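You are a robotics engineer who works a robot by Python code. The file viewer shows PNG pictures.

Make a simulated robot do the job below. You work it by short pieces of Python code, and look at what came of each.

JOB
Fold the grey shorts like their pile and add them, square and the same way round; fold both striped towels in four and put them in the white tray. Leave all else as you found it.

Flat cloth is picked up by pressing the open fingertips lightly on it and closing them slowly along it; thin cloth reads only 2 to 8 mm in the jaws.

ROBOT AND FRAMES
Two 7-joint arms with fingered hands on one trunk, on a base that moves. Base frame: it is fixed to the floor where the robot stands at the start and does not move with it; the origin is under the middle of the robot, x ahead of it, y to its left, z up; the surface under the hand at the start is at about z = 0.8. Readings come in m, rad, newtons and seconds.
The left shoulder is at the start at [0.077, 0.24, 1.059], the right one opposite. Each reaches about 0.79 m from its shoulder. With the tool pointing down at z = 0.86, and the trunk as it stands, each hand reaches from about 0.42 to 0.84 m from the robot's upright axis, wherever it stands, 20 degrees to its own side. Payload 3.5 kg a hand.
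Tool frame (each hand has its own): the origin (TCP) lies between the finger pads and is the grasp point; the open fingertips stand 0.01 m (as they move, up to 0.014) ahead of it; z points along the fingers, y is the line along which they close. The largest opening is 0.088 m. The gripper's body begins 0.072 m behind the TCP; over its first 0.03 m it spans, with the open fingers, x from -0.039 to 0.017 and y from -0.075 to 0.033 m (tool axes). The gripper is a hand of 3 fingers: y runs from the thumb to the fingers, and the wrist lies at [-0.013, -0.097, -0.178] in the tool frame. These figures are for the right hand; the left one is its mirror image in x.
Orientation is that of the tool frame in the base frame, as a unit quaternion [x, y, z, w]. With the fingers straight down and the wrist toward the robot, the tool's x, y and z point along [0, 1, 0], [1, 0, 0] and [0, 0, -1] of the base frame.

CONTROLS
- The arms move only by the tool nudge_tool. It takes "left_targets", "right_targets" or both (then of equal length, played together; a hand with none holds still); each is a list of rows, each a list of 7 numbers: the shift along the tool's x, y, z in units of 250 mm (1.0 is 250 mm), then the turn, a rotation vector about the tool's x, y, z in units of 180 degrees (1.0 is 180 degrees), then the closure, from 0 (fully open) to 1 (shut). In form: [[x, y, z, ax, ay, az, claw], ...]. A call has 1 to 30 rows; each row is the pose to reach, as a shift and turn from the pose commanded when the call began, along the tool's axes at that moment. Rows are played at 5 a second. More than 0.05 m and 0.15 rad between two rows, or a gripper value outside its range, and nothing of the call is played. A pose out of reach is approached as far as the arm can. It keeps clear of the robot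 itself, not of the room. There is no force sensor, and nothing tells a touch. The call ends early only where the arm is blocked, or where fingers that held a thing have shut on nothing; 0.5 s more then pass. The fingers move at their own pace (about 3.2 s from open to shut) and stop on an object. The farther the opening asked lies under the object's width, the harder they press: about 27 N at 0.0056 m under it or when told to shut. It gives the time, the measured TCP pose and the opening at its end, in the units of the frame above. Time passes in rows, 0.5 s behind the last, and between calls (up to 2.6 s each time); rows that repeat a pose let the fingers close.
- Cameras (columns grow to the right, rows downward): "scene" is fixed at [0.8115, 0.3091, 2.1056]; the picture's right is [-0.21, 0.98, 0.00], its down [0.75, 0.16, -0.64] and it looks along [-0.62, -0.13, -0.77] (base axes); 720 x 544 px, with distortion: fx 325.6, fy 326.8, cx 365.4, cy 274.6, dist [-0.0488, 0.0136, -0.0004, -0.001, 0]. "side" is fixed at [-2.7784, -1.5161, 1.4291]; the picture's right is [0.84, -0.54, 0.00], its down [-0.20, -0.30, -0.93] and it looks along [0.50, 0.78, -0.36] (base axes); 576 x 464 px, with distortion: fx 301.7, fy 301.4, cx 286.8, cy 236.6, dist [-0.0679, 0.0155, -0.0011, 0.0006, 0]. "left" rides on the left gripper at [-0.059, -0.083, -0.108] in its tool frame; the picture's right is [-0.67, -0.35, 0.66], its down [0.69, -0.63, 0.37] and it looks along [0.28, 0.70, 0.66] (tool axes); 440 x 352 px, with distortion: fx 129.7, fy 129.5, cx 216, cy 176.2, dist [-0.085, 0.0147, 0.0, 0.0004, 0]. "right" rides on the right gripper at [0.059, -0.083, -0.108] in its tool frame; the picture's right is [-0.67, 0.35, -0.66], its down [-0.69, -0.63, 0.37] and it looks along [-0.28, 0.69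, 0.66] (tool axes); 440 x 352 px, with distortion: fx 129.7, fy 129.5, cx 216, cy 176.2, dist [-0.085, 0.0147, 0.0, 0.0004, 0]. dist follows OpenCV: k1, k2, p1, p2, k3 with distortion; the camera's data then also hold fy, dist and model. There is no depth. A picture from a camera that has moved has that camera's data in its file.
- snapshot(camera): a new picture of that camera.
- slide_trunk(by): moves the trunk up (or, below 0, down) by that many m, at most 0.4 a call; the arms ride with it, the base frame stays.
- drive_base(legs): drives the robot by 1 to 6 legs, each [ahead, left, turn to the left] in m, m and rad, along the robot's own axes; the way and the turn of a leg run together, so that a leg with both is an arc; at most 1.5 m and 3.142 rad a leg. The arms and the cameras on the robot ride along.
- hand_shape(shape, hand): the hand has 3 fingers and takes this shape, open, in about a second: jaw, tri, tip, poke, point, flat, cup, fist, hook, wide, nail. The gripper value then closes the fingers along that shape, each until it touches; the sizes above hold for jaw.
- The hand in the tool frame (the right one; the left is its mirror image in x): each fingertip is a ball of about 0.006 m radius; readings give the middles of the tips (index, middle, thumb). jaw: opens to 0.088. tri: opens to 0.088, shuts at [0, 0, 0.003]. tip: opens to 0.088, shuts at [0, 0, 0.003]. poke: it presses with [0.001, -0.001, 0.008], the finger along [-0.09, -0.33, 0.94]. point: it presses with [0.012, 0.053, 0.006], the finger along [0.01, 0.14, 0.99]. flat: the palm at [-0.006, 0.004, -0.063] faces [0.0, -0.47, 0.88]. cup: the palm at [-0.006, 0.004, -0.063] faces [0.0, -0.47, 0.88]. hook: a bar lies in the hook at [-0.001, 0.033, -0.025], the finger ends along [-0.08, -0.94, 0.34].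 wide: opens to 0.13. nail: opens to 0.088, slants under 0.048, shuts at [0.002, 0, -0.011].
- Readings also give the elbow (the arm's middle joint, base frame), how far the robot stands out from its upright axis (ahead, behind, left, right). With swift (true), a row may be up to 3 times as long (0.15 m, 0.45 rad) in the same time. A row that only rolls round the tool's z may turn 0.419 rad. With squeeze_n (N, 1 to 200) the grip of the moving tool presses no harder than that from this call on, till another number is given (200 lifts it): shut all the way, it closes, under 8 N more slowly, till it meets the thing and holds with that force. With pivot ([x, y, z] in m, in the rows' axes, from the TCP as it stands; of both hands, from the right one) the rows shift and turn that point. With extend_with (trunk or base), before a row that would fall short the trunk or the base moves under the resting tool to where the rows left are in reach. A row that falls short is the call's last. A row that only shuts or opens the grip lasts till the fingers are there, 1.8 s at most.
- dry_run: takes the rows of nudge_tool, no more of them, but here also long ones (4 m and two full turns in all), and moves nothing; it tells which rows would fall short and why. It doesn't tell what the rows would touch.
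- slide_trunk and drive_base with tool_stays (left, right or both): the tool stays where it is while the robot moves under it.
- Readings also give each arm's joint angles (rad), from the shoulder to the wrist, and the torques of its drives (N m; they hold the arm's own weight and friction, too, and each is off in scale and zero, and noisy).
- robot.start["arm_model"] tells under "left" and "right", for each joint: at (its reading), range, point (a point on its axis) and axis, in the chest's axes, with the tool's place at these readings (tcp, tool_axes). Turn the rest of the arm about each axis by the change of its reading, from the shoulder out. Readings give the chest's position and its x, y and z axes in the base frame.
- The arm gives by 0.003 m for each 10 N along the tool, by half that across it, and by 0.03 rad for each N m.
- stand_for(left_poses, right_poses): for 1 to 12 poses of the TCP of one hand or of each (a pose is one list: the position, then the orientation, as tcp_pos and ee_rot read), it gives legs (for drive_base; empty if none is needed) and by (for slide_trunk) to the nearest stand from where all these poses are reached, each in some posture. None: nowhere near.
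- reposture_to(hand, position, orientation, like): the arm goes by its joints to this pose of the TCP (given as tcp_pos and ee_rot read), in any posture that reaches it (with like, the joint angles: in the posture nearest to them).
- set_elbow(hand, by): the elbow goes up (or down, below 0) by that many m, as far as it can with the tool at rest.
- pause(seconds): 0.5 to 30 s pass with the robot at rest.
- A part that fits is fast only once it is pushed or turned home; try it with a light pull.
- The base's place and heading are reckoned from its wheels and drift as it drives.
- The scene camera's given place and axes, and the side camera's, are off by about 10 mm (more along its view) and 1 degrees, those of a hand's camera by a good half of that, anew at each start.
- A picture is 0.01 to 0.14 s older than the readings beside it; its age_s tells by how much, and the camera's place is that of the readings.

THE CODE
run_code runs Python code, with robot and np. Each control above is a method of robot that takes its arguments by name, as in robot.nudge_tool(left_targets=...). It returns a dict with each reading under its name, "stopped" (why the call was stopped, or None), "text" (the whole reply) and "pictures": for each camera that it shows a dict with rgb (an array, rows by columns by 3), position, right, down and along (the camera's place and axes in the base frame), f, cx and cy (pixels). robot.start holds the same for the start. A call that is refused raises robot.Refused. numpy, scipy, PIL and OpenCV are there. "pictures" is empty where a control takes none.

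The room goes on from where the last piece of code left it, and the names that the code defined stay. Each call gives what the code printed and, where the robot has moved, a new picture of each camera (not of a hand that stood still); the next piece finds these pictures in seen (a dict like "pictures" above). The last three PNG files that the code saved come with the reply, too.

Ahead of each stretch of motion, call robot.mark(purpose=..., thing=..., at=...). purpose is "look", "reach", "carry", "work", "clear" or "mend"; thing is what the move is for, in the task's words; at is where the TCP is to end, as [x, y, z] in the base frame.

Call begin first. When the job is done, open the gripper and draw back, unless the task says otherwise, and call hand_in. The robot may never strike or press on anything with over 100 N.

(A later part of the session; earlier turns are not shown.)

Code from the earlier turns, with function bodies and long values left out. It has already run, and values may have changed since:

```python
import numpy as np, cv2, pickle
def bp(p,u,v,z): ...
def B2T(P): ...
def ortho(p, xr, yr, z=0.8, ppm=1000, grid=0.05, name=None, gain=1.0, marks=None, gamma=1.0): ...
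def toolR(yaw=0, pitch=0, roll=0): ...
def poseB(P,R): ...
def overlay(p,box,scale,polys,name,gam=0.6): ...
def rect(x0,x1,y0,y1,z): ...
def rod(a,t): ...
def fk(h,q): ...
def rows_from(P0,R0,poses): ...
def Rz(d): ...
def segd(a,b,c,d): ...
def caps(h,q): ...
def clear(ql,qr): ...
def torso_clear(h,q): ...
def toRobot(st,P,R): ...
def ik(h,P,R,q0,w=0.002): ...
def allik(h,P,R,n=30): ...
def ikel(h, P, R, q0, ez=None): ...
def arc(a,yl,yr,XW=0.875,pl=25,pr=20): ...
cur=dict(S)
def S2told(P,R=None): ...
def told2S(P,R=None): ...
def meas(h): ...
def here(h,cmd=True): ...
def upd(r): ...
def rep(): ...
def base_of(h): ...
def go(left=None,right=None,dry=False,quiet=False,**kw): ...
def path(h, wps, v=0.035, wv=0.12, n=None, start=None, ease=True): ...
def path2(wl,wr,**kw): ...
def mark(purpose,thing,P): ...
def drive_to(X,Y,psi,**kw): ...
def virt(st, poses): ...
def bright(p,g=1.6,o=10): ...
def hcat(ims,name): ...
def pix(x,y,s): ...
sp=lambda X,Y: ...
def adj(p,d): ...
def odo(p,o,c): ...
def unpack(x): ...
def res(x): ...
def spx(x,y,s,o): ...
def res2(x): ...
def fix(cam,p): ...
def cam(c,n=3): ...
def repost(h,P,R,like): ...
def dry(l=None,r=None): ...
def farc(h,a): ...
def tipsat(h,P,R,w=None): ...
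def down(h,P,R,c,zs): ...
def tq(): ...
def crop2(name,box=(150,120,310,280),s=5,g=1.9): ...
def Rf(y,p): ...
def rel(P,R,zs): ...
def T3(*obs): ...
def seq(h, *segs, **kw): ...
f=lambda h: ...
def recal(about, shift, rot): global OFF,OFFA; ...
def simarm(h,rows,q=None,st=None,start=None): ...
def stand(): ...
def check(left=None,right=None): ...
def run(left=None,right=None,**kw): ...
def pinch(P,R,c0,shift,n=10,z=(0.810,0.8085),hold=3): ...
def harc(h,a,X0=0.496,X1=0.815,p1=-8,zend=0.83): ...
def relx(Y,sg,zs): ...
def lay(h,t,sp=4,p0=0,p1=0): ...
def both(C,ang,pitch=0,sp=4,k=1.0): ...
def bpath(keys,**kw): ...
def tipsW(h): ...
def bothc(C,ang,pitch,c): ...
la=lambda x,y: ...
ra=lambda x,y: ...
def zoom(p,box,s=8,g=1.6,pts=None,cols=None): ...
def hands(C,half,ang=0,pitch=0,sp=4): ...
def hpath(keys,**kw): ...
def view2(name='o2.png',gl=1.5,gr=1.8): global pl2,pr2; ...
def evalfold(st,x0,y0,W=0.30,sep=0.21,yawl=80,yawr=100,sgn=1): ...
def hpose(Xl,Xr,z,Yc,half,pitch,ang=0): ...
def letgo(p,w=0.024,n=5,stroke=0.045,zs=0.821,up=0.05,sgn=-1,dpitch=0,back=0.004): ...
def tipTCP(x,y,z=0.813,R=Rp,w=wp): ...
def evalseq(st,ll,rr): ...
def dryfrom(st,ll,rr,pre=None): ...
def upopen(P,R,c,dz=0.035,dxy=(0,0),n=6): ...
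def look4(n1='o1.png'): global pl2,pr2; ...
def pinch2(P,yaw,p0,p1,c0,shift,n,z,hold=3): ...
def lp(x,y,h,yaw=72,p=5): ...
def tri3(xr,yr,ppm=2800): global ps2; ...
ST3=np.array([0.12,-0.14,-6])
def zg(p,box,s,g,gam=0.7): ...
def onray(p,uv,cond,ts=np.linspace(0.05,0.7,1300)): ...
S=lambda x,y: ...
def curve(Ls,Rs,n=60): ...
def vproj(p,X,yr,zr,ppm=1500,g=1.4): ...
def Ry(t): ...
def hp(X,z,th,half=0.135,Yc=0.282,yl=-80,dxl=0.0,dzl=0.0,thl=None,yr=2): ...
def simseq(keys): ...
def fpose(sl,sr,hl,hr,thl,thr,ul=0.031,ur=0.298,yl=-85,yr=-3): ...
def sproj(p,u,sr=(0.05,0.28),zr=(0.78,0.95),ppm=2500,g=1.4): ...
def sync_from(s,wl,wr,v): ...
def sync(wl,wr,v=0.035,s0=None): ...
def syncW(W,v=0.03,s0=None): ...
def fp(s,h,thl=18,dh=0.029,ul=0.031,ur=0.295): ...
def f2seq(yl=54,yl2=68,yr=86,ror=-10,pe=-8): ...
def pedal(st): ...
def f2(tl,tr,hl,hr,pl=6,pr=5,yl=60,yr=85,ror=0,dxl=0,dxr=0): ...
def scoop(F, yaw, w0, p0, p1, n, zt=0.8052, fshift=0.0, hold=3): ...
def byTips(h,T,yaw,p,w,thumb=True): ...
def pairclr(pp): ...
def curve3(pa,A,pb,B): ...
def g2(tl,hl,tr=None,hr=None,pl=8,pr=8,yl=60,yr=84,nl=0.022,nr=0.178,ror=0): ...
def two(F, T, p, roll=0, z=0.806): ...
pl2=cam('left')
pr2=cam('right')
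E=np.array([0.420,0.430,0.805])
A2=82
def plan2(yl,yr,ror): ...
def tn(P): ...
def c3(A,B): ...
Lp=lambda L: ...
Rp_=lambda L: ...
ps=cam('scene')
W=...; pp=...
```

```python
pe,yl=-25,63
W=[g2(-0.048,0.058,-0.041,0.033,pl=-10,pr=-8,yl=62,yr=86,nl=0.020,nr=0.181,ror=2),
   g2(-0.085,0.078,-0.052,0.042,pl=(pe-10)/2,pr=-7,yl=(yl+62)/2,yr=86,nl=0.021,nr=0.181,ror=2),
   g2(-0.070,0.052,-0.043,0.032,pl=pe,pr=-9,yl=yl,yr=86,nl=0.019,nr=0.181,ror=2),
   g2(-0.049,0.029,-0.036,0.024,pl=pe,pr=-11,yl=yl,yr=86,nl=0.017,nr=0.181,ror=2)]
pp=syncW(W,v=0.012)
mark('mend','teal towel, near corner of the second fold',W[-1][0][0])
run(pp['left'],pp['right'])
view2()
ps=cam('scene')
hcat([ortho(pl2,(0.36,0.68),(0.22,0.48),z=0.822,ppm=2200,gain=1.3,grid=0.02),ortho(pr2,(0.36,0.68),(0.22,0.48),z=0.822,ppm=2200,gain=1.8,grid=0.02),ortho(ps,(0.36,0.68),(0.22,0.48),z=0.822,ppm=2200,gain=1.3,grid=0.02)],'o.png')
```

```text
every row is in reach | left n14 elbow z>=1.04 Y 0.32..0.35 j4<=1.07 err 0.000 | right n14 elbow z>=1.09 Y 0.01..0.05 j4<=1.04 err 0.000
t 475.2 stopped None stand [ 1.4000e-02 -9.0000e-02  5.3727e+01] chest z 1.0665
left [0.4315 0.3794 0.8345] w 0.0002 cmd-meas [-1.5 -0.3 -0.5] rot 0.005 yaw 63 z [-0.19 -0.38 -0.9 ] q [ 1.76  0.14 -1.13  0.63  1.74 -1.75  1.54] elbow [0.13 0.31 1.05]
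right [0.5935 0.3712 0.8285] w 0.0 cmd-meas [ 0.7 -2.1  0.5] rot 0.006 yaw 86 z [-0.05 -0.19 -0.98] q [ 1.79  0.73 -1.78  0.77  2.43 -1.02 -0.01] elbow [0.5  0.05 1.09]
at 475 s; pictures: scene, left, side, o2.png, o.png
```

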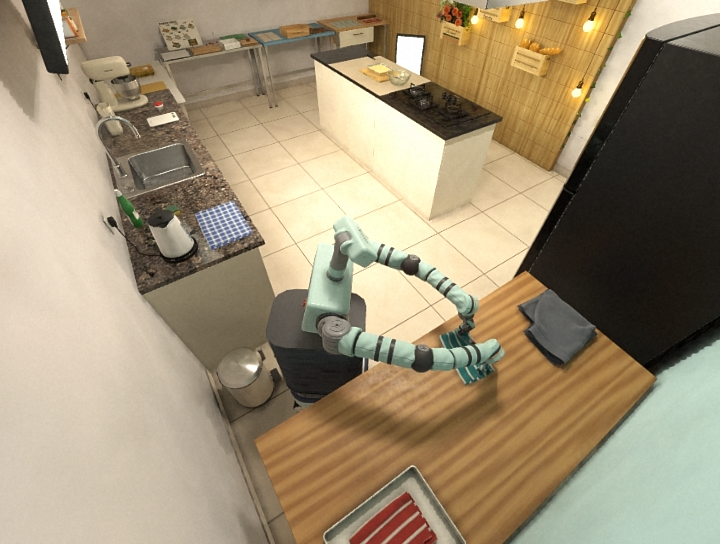

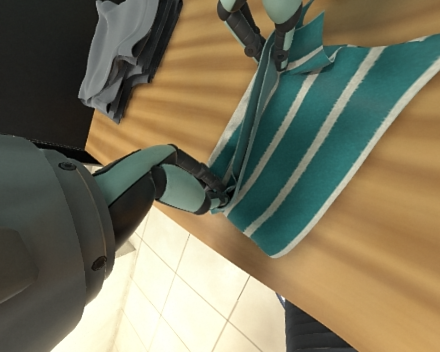

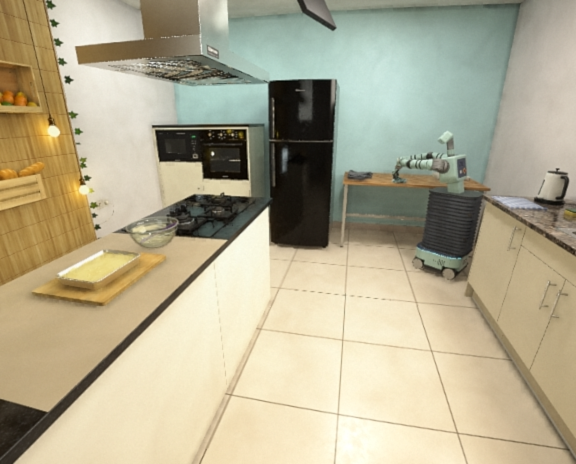

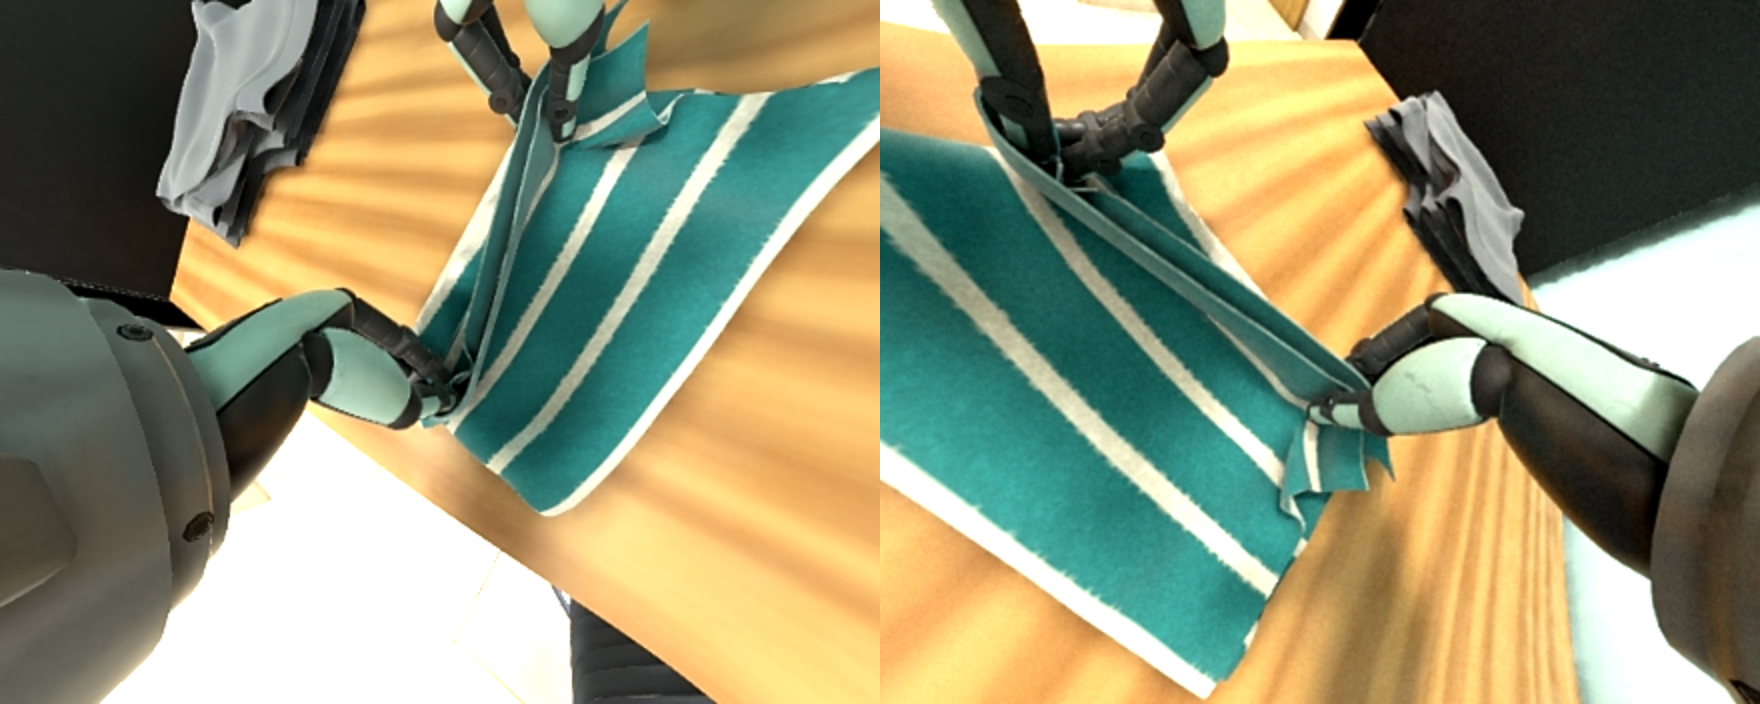

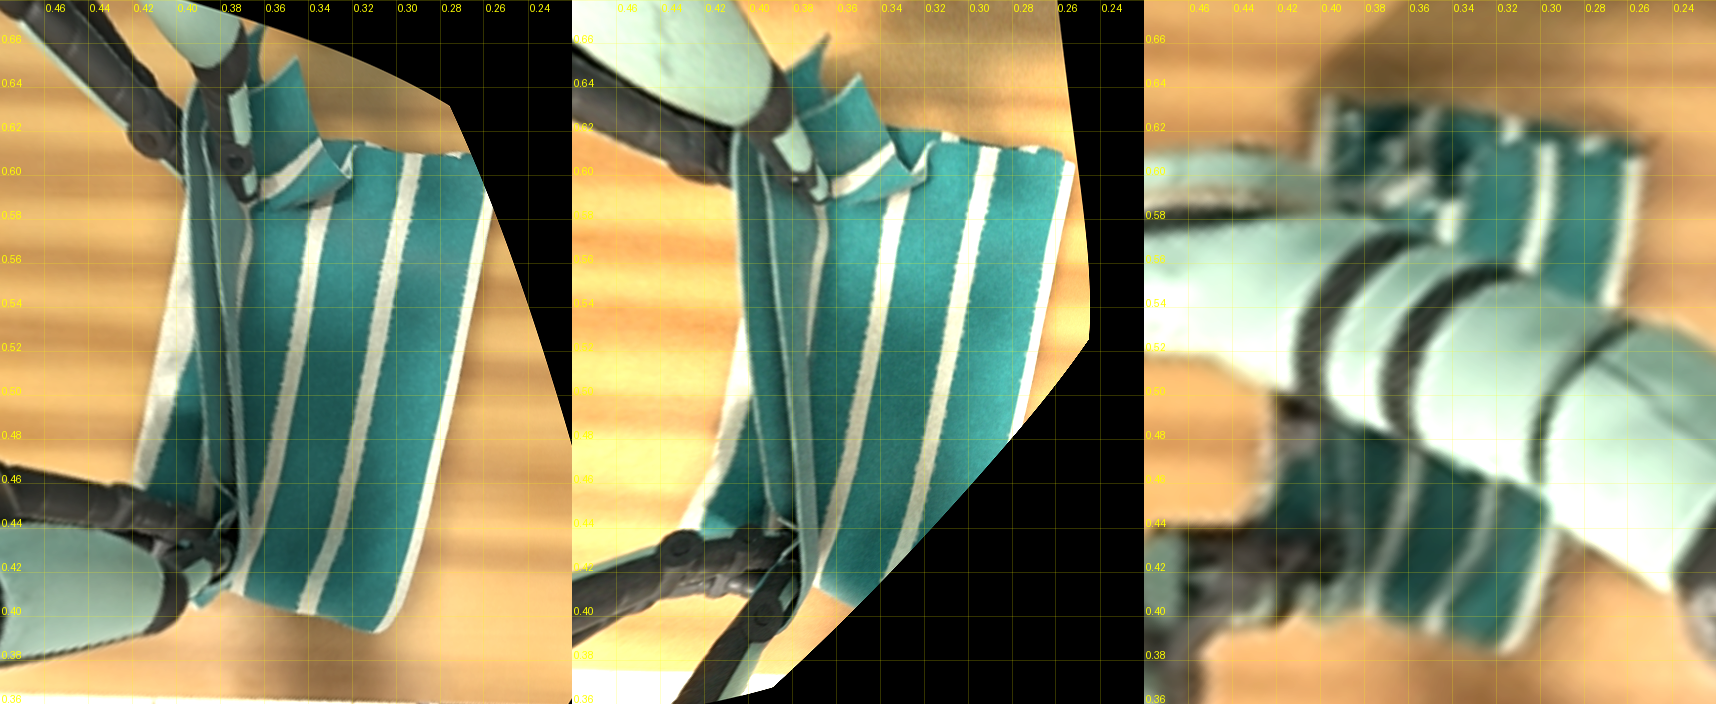

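```python
PL0=here('left');PR0=here('right')
ll=letgo((PL0[0],PL0[1],1),w=0.03,n=6,stroke=0.06,zs=0.8275,sgn=1,dpitch=30)
rr=letgo((PR0[0],PR0[1],1),w=0.03,n=6,stroke=0.055,zs=0.8265,sgn=1,dpitch=18)
print(pairclr({'left':ll,'right':rr}));check(ll,rr)
mark('clear','teal towel',rr[5][0])
go(ll[:6],rr[:6])
view2()
```

```text
0.011078607102447048
every row is in reach | left n13 elbow z>=1.03 Y 0.33..0.35 j4<=0.98 err 0.000 | right n13 elbow z>=1.05 Y 0.03..0.07 j4<=0.92 err 0.000
t 477.5 stopped None stand [ 1.4000e-02 -9.0000e-02  5.3727e+01] chest z 1.0671
left [0.437  0.3932 0.834 ] w 0.0307 cmd-meas [-0.2 -0.7 -0. ] rot 0.003 yaw 63 z [-0.08 -0.15 -0.98] q [ 1.74  0.26 -1.28  0.96  1.52 -1.63  1.75] elbow [0.11 0.34 1.05]
right [0.5949 0.3846 0.8293] w 0.0314 cmd-meas [ 0.4 -0.5 -0.3] rot 0.007 yaw 86 z [-0.03 -0.04 -1.  ] q [ 1.77  0.8  -1.76  0.91  2.33 -0.78 -0.05] elbow [0.51 0.03 1.09]
at 478 s; pictures: scene, right, left, side, o2.png
```

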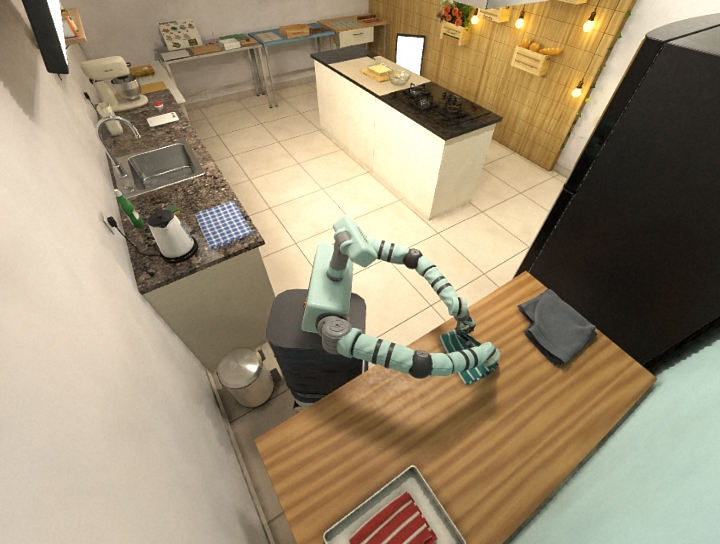

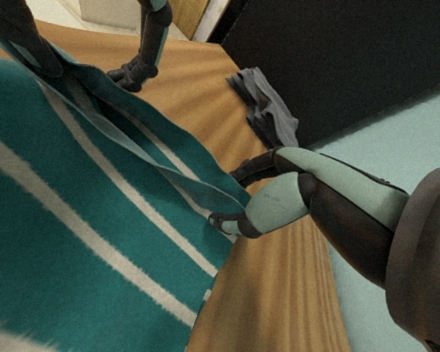

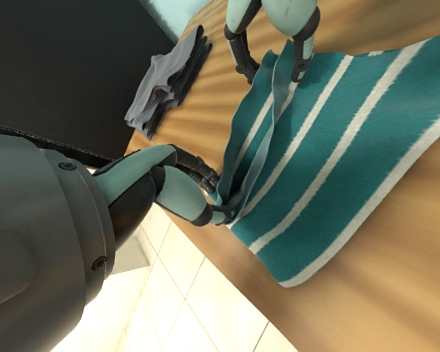

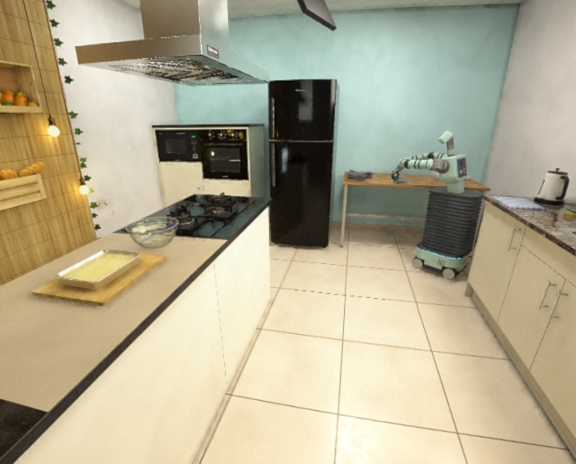

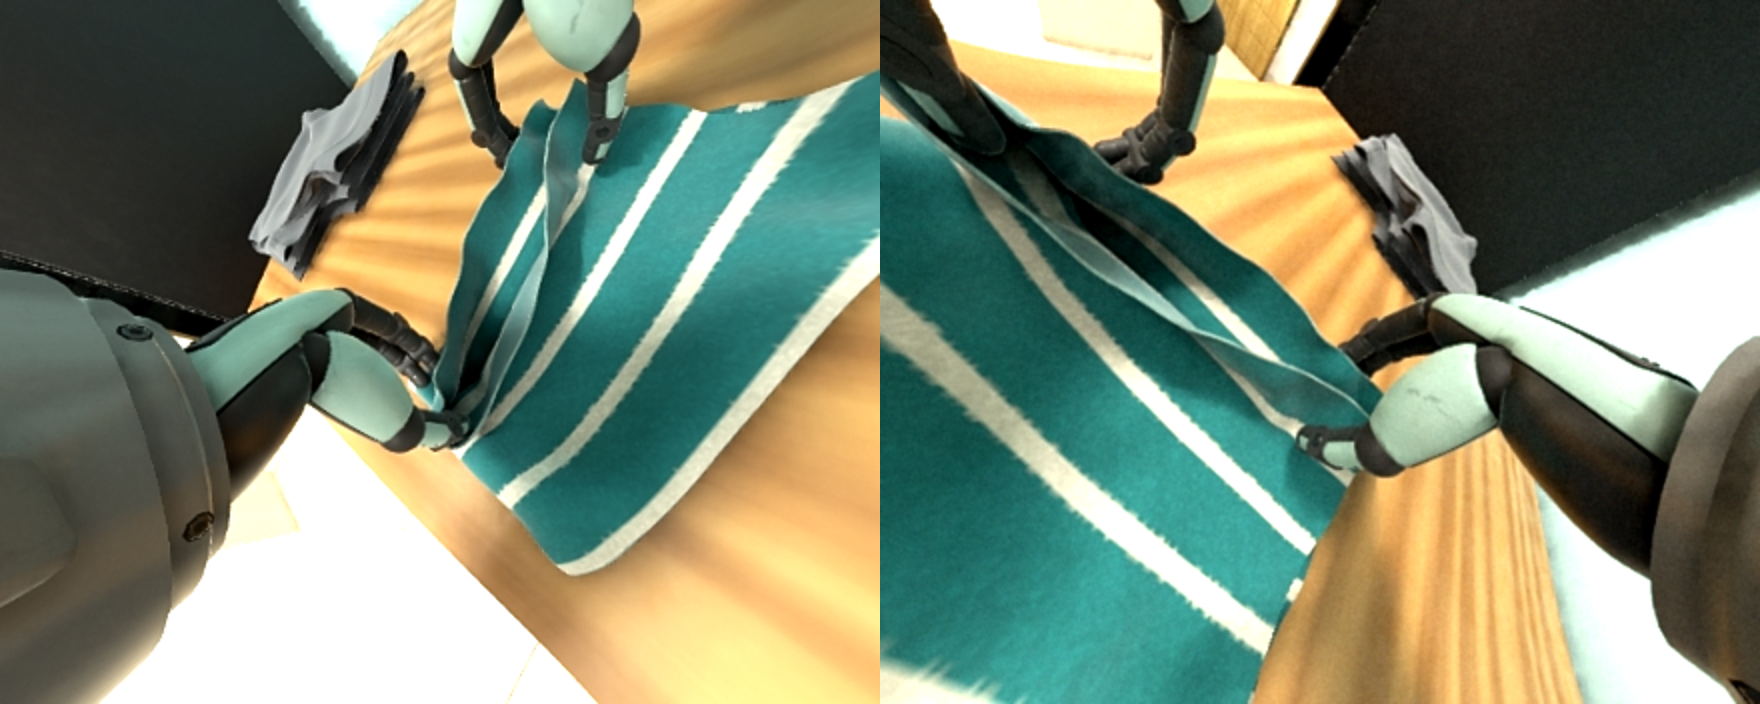

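```python
d=np.array([np.cos(np.deg2rad(A2)),np.sin(np.deg2rad(A2)),0]);nv=np.array([d[1],-d[0],0])
def TP(t,n,z): return np.r_[(E+d*t+nv*n)[:2],z]
print(tn(tipsat('left',*here('left',False))[2]),tn(tipsat('right',*here('right',False))[2]))
wl=[byTips('left',TP(-0.030,0.014,0.8275),63,-4,0.03),byTips('left',TP(-0.005,0.016,0.8255),63,2,0.03),byTips('left',TP(0.018,0.016,0.828),63,6,0.032),byTips('left',TP(0.020,0.016,0.850),63,8,0.036),byTips('left',TP(-0.005,0.016,0.872),63,8,0.04)]
wr=[byTips('right',TP(-0.028,0.181,0.823),86,2,0.03),byTips('right',TP(-0.008,0.182,0.8225),86,6,0.03),byTips('right',TP(0.010,0.183,0.826),86,9,0.032),byTips('right',TP(0.010,0.186,0.850),86,9,0.036),byTips('right',TP(-0.015,0.188,0.872),86,8,0.04)]
pp=sync(wl,wr,v=0.013);print(len(pp['left']),pairclr(pp))
mark('clear','teal towel',wr[-1][0])
run(pp['left'],pp['right'])
view2()
ps=cam('scene')
hcat([ortho(pl2,(0.36,0.68),(0.22,0.48),z=0.816,ppm=2200,gain=1.3,grid=0.02),ortho(pr2,(0.36,0.68),(0.22,0.48),z=0.816,ppm=2200,gain=1.8,grid=0.02),ortho(ps,(0.36,0.68),(0.22,0.48),z=0.816,ppm=2200,gain=1.3,grid=0.02)],'o.png')
```

```text
[-0.054  0.014  0.031] [-0.042  0.181  0.023]
12 0.024719183259108102
every row is in reach | left n12 elbow z>=1.04 Y 0.35..0.36 j4<=1.10 err 0.000 | right n12 elbow z>=1.06 Y 0.03..0.05 j4<=0.93 err 0.000
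t 480.5 stopped None stand [ 1.4000e-02 -9.0000e-02  5.3727e+01] chest z 1.0671
left [0.4473 0.4464 0.8771] w 0.0397 cmd-meas [-0.6 -0.9  0.5] rot 0.004 yaw 63 z [ 0.06  0.12 -0.99] q [ 1.78  0.35 -1.35  1.08  1.25 -1.53  1.85] elbow [0.09 0.36 1.07]
right [0.6054 0.4149 0.877 ] w 0.0402 cmd-meas [ 0.5 -0.5  0.6] rot 0.004 yaw 86 z [ 0.01  0.14 -0.99] q [ 1.8   0.83 -1.7   0.92  2.29 -0.65 -0.12] elbow [0.51 0.02 1.1 ]
at 480 s; pictures: scene, right, left, side, o2.png, o.png
```

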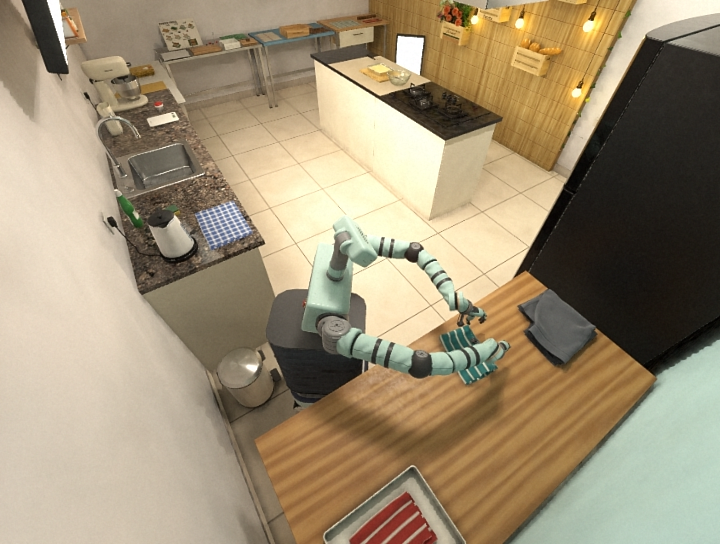

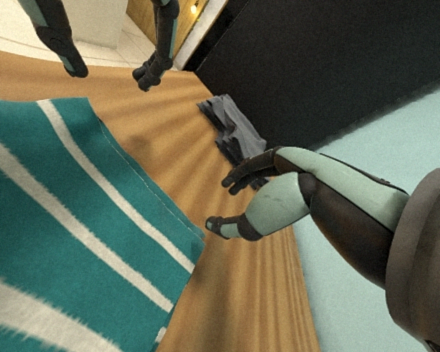

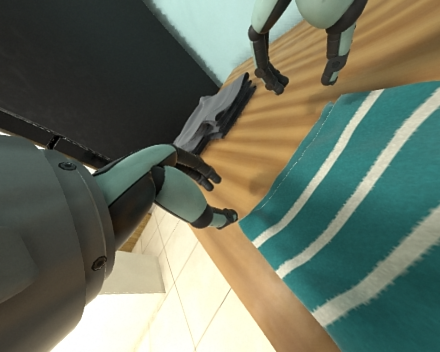

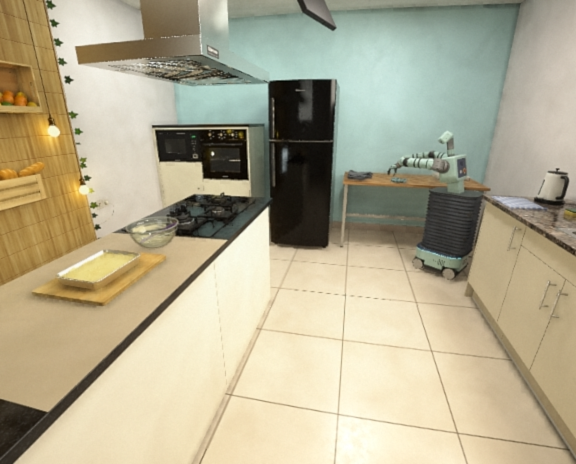

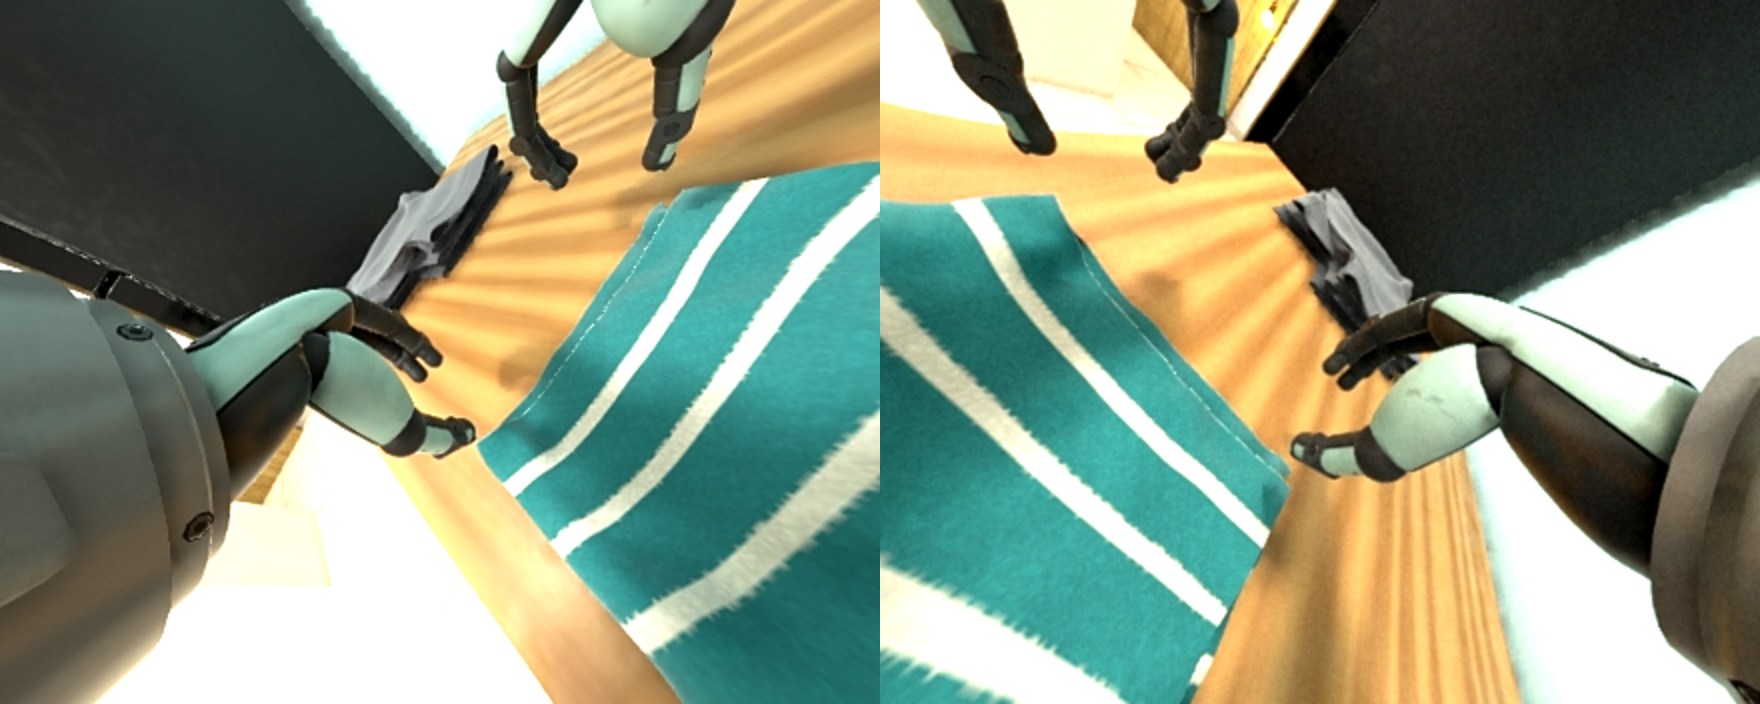

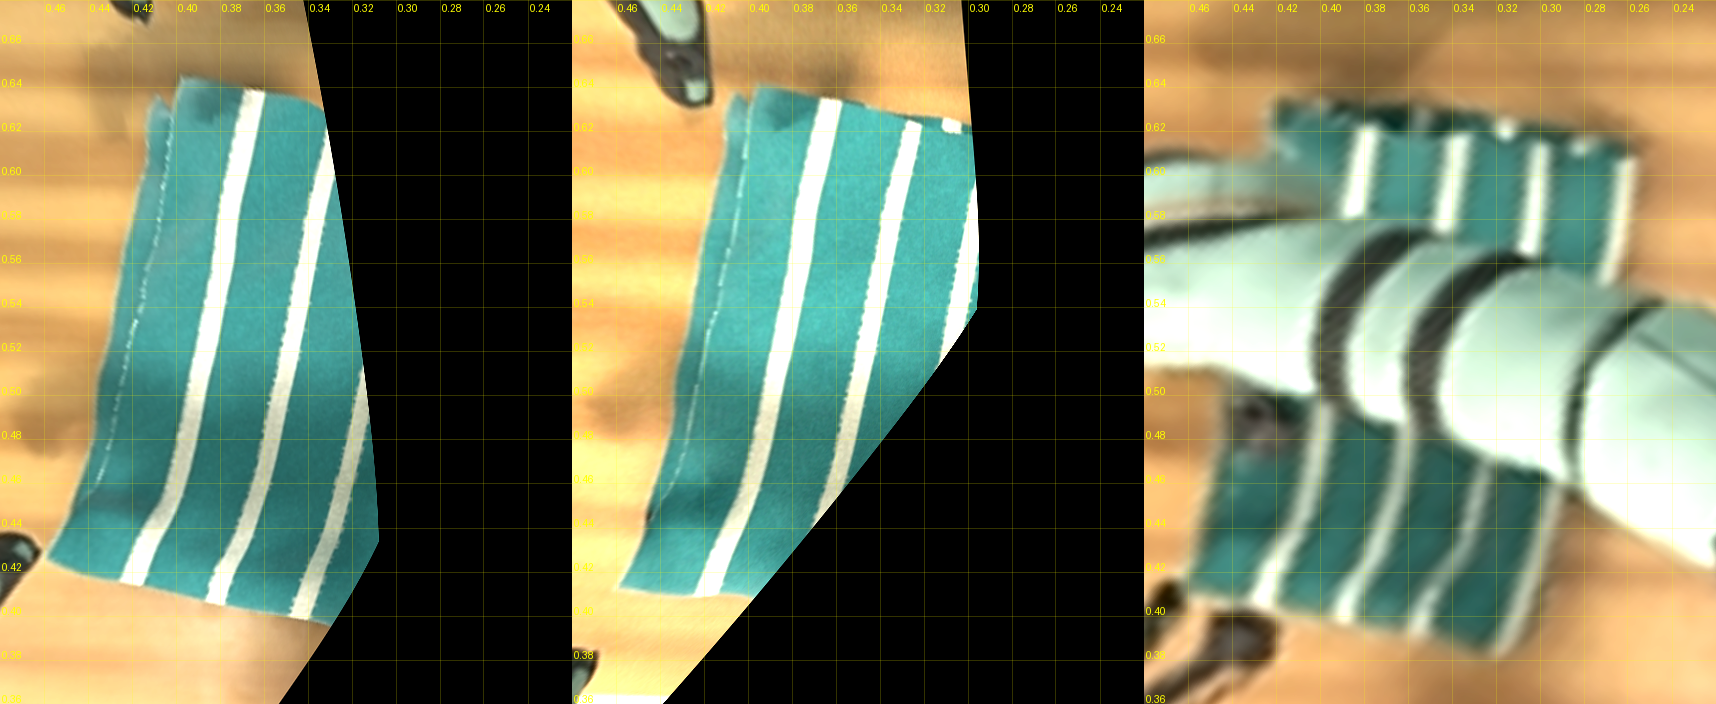

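```python
Fa=np.array([0.392,0.303,0]);Fb=np.array([0.607,0.252,0]);e_=(Fb-Fa)/np.linalg.norm(Fb-Fa);an=np.rad2deg(np.arctan2(e_[1],e_[0]))+90;dn_=Rz(an)@np.array([1,0,0.]);Fc=(Fa+Fb)/2
print(an,np.linalg.norm(Fb-Fa))
def pairp(ins,z,pitch,half=0.080,sp=7,c=1,ang=None,C=None):
    ang=an if ang is None else ang
    C=Fc+dn_*ins+[0,0,z] if C is None else np.array(C,float)
    a,b=hands(C,half,ang,pitch,sp);return (a[0],a[1],c),(b[0],b[1],c)
c0=1-0.046/0.088
for sp,half in [(5,0.08),(7,0.08),(9,0.08),(7,0.084)]:
    W=[pairp(0.06,0.875,7,half,sp,c0),pairp(0.016,0.85,6,half,sp,c0),pairp(0.014,0.8105,6,half,sp,c0),pairp(0.034,0.809,6,half,sp),pairp(0.09,0.875,8,half,sp),pairp(0.13,0.95,10,half,sp,ang=an-4),pairp(0.14,1.0,12,half,sp,ang=an-16)]
    pp=syncW(W,v=0.03);print(sp,half,np.round([clear(a[0],b[0]) for a,b in zip(simarm('left',pp['left']),simarm('right',pp['right']))][::2],3))
check(pp['left'],pp['right'])
K=[((0.83,-0.31,1.0),12),((0.90,-0.29,0.985),18),((0.938,-0.286,0.96),23),((0.915,-0.286,0.93),20),((0.86,-0.286,0.88),14),((0.822,-0.286,0.846),10),((0.81,-0.286,0.839),8)]
for sp in (4,7):
    Wt=[pairp(0,0,p,0.08,sp,1,0,C) for C,p in K]
    print(evalseq(ST3,[w[0] for w in Wt],[w[1] for w in Wt]))
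```

```text
76.65554901025965 0.22096606074236827
5 0.08 [0.032 0.018 0.009 0.009 0.009 0.009 0.01  0.01  0.011]
7 0.08 [0.033 0.023 0.016 0.016 0.016 0.017 0.017 0.017 0.018]
9 0.08 [0.034 0.027 0.023 0.023 0.023 0.024 0.025 0.025 0.026]
7 0.084 [0.035 0.029 0.024 0.024 0.024 0.025 0.025 0.025 0.026]
every row is in reach | left n17 elbow z>=1.04 Y 0.34..0.37 j4<=1.41 err 0.000 | right n17 elbow z>=1.11 Y -0.09..0.01 j4<=1.66 err 0.000
l err 0.000 el 1.10 j2 0.21..0.47 j4 0.37..1.21 j7 1.18..1.86 | r err 0.000 el 1.11 j2 0.59..0.98 j4 0.64..1.37 j7 0.64..1.35 clr 0.006
l err 0.000 el 1.10 j2 0.26..0.49 j4 0.44..1.23 j7 1.15..1.81 | r err 0.000 el 1.10 j2 0.60..0.99 j4 0.61..1.37 j7 0.47..1.25 clr 0.017
at 480 s; pictures: scene, side
```

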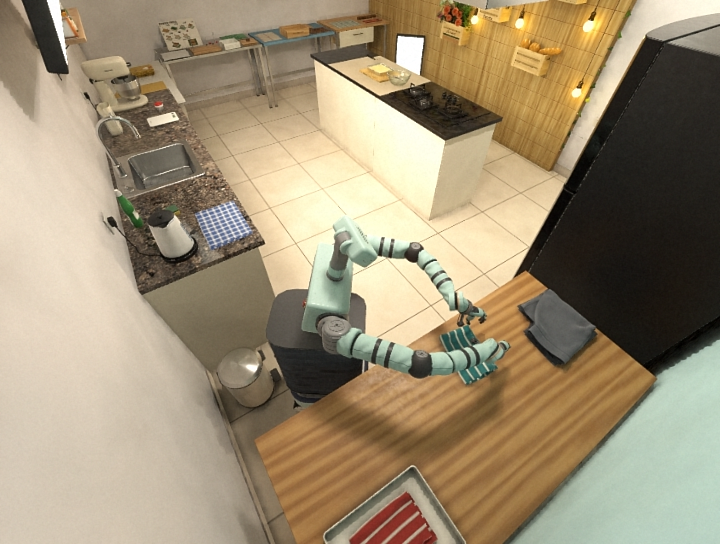

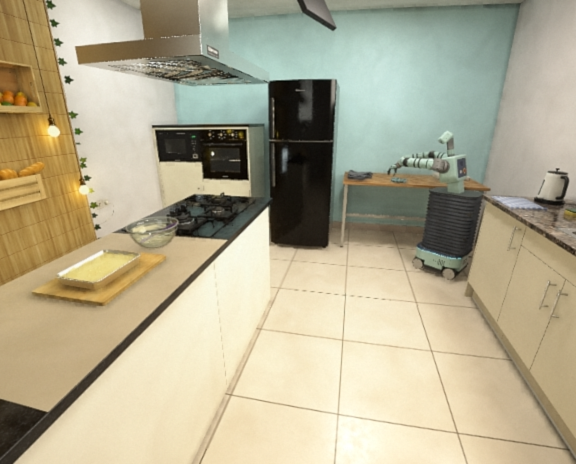

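```python
HS=dict(half=0.080,sp=8)
W=[pairp(0.07,0.876,7,c=c0,**HS),pairp(0.016,0.862,6,c=c0,**HS)]
pp=syncW(W,v=0.028);print(pairclr(pp),len(pp['left']))
mark('reach','teal towel, fold edge',W[-1][1][0])
run(pp['left'],pp['right'])
view2()
ps=cam('scene')
mk_=[t for h in ('left','right') for t in tipsat(h,*here(h,False))]
hcat([ortho(pl2,(0.36,0.68),(0.22,0.48),z=0.812,ppm=2200,gain=1.3,grid=0.02,marks=mk_),ortho(pr2,(0.36,0.68),(0.22,0.48),z=0.812,ppm=2200,gain=1.8,grid=0.02,marks=mk_),ortho(ps,(0.36,0.68),(0.22,0.48),z=0.816,ppm=2200,gain=1.3,grid=0.02)],'o.png')
```

```text
0.01928624115030432 6
every row is in reach | left n6 elbow z>=1.06 Y 0.34..0.36 j4<=1.40 err 0.000 | right n6 elbow z>=1.11 Y -0.09..0.01 j4<=1.67 err 0.000
t 482.2 stopped None stand [ 1.5000e-02 -9.0000e-02  5.3727e+01] chest z 1.0657
left [0.4258 0.3121 0.8614] w 0.0445 cmd-meas [-0.4 -0.5  0.6] rot 0.005 yaw 68 z [ 0.04  0.1  -0.99] q [ 1.82  0.26 -1.41  1.39  1.48 -1.97  2.44] elbow [0.11 0.33 1.07]
right [0.581  0.2747 0.8624] w 0.0446 cmd-meas [ 0.1 -0.1 -0.4] rot 0.003 yaw 85 z [ 0.01  0.1  -0.99] q [ 2.08  1.24 -2.18  1.67  1.86 -0.29  0.29] elbow [ 0.54 -0.09  1.18]
at 482 s; pictures: scene, right, left, side, o2.png, o.png
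```

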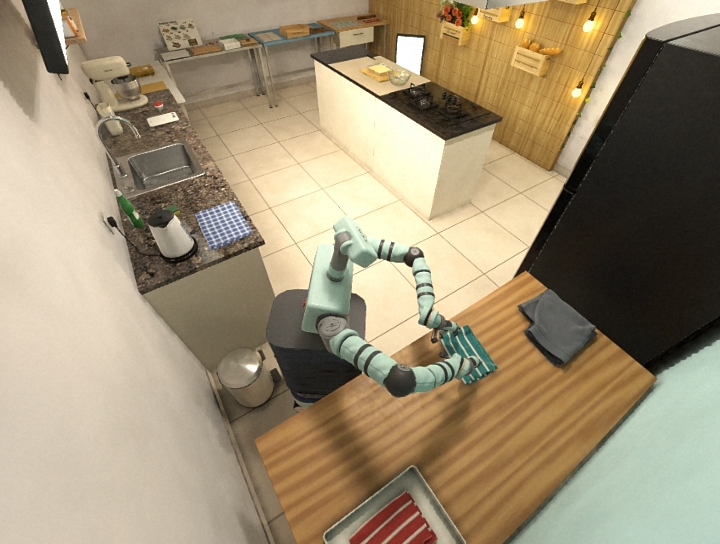

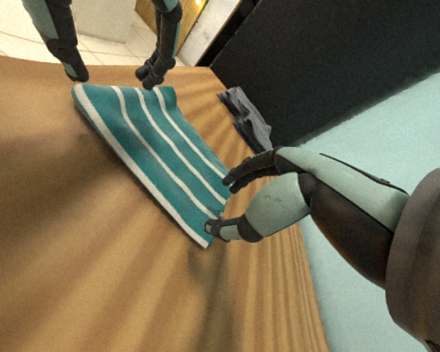

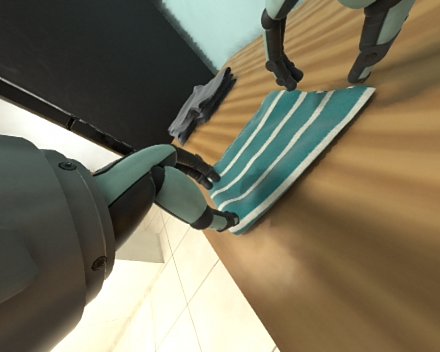

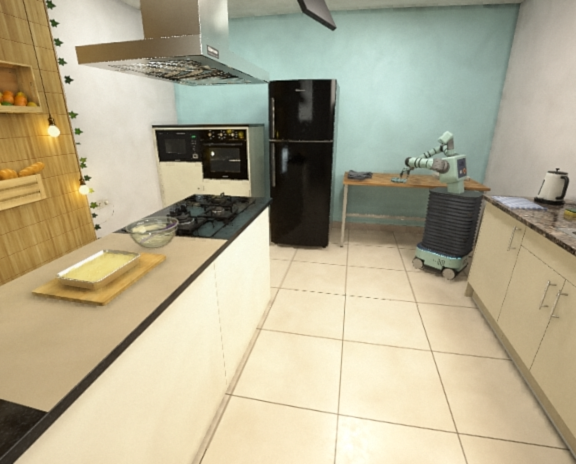

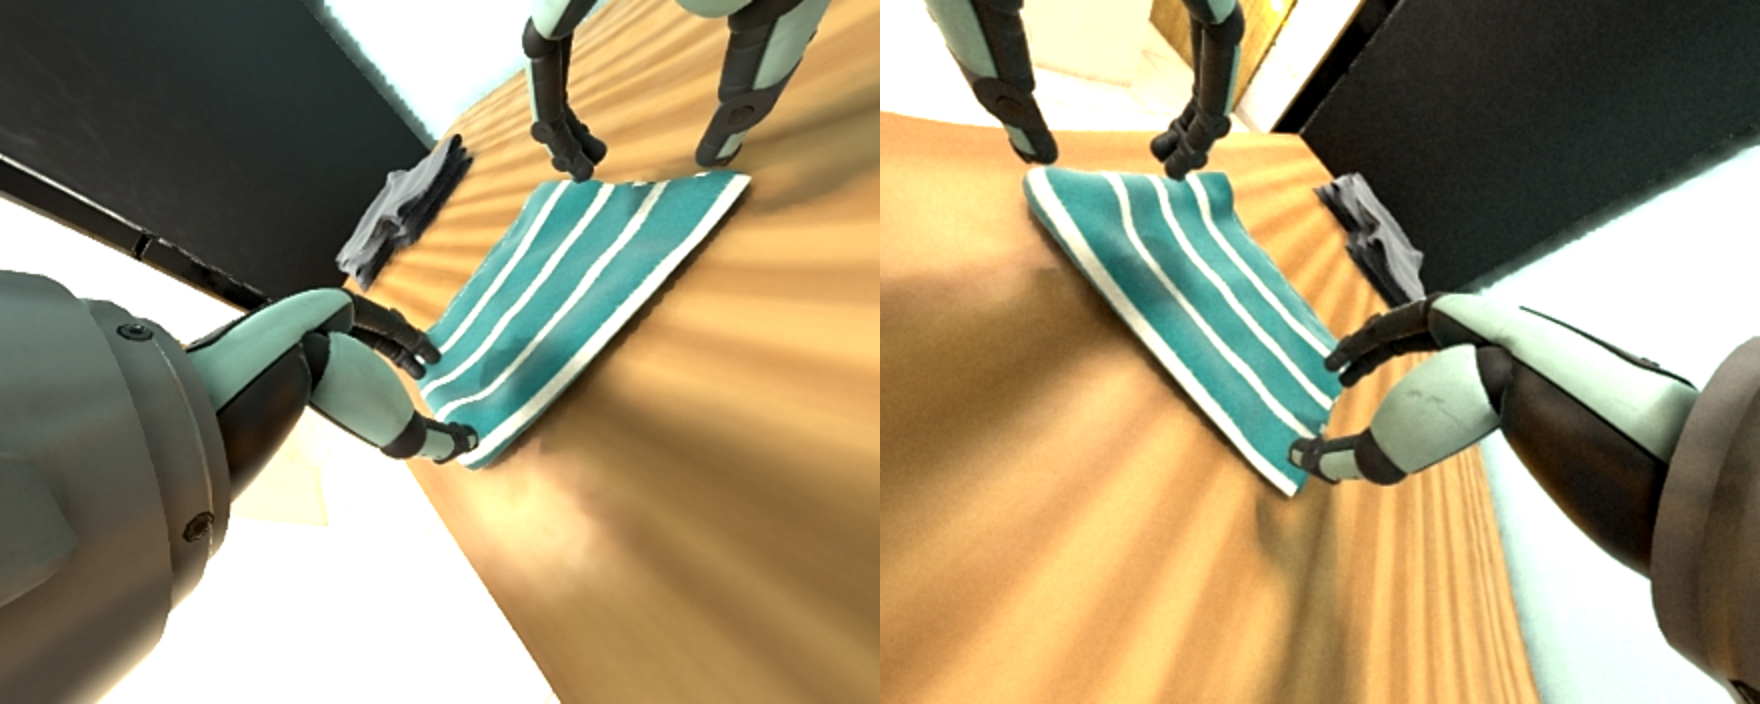

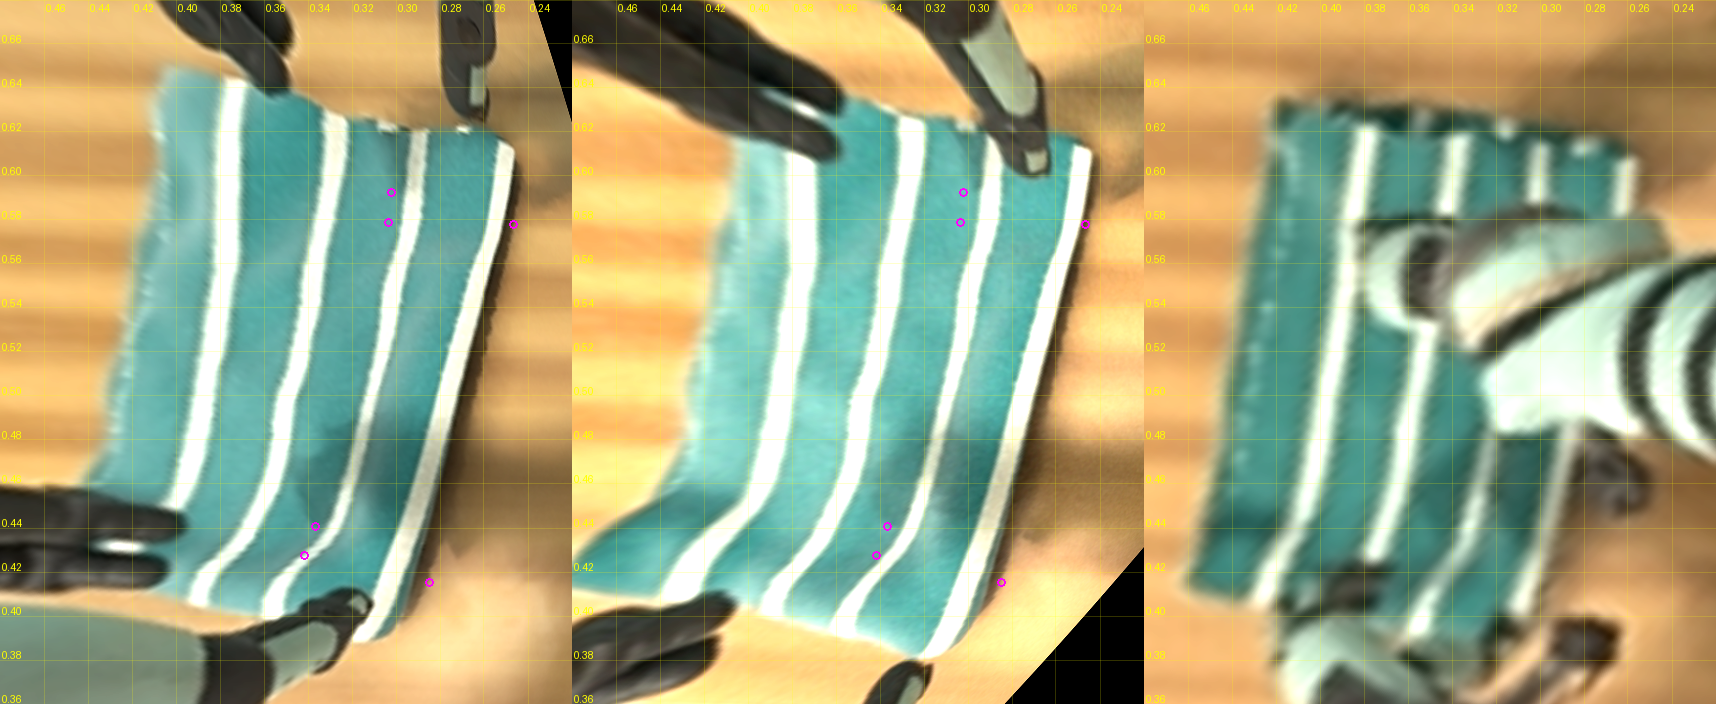

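```python
Fa=np.array([0.392,0.296,0]);Fb=np.array([0.607,0.241,0]);e_=(Fb-Fa)/np.linalg.norm(Fb-Fa);an=np.rad2deg(np.arctan2(e_[1],e_[0]))+90;dn_=Rz(an)@np.array([1,0,0.]);Fc=(Fa+Fb)/2+e_*0.001
W=[pairp(0.015,0.835,6,c=c0,**HS),pairp(0.015,0.818,6,c=c0,**HS),pairp(0.015,0.8108,6,c=c0,**HS)]
pp=syncW(W,v=0.011)
for h,g in zip(('left','right'),W[-1]):
    yw=np.rad2deg(np.arctan2(g[1][1,1],g[1][0,1]))
    pp[h]+=pinch2(g[0],yw,6,6,c0,0.02,10,(0.8108,0.8092),hold=3)
print(pairclr(pp),len(pp['left']))
mark('reach','teal towel, fold edge',pp['right'][-1][0])
run(pp['left'],pp['right'])
print(cur['left_fingertips'],cur['right_fingertips'])
view2()
```

```text
0.013693515795737299 19
every row is in reach | left n19 elbow z>=1.03 Y 0.33..0.34 j4<=1.41 err 0.000 | right n19 elbow z>=1.15 Y -0.09..-0.06 j4<=1.70 err 0.000
t 486.4 stopped None stand [ 1.4000e-02 -9.1000e-02  5.3727e+01] chest z 1.0658
left [0.4335 0.321  0.8115] w 0.0069 cmd-meas [ 0.8  0.1 -2.3] rot 0.004 yaw 68 z [ 0.04  0.1  -0.99] q [ 1.74  0.21 -1.45  1.29  1.33 -1.83  2.36] elbow [0.12 0.33 1.04]
right [0.5835 0.2824 0.8111] w 0.0085 cmd-meas [ 0.4  0.4 -1.9] rot 0.003 yaw 84 z [ 0.01  0.1  -0.99] q [ 1.89  1.18 -2.07  1.59  1.62 -0.25  0.46] elbow [ 0.55 -0.07  1.14]
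[[-0.0048, 0.0088, 0.0032], [0.0079, 0.0091, 0.0027], [-0.0011, -0.0044, 0.0014]] [[0.0054, 0.0088, 0.0034], [-0.0082, 0.0093, 0.0025], [0.0025, -0.0019, -0.001]]
at 487 s; pictures: scene, right, left, side, o2.png
```

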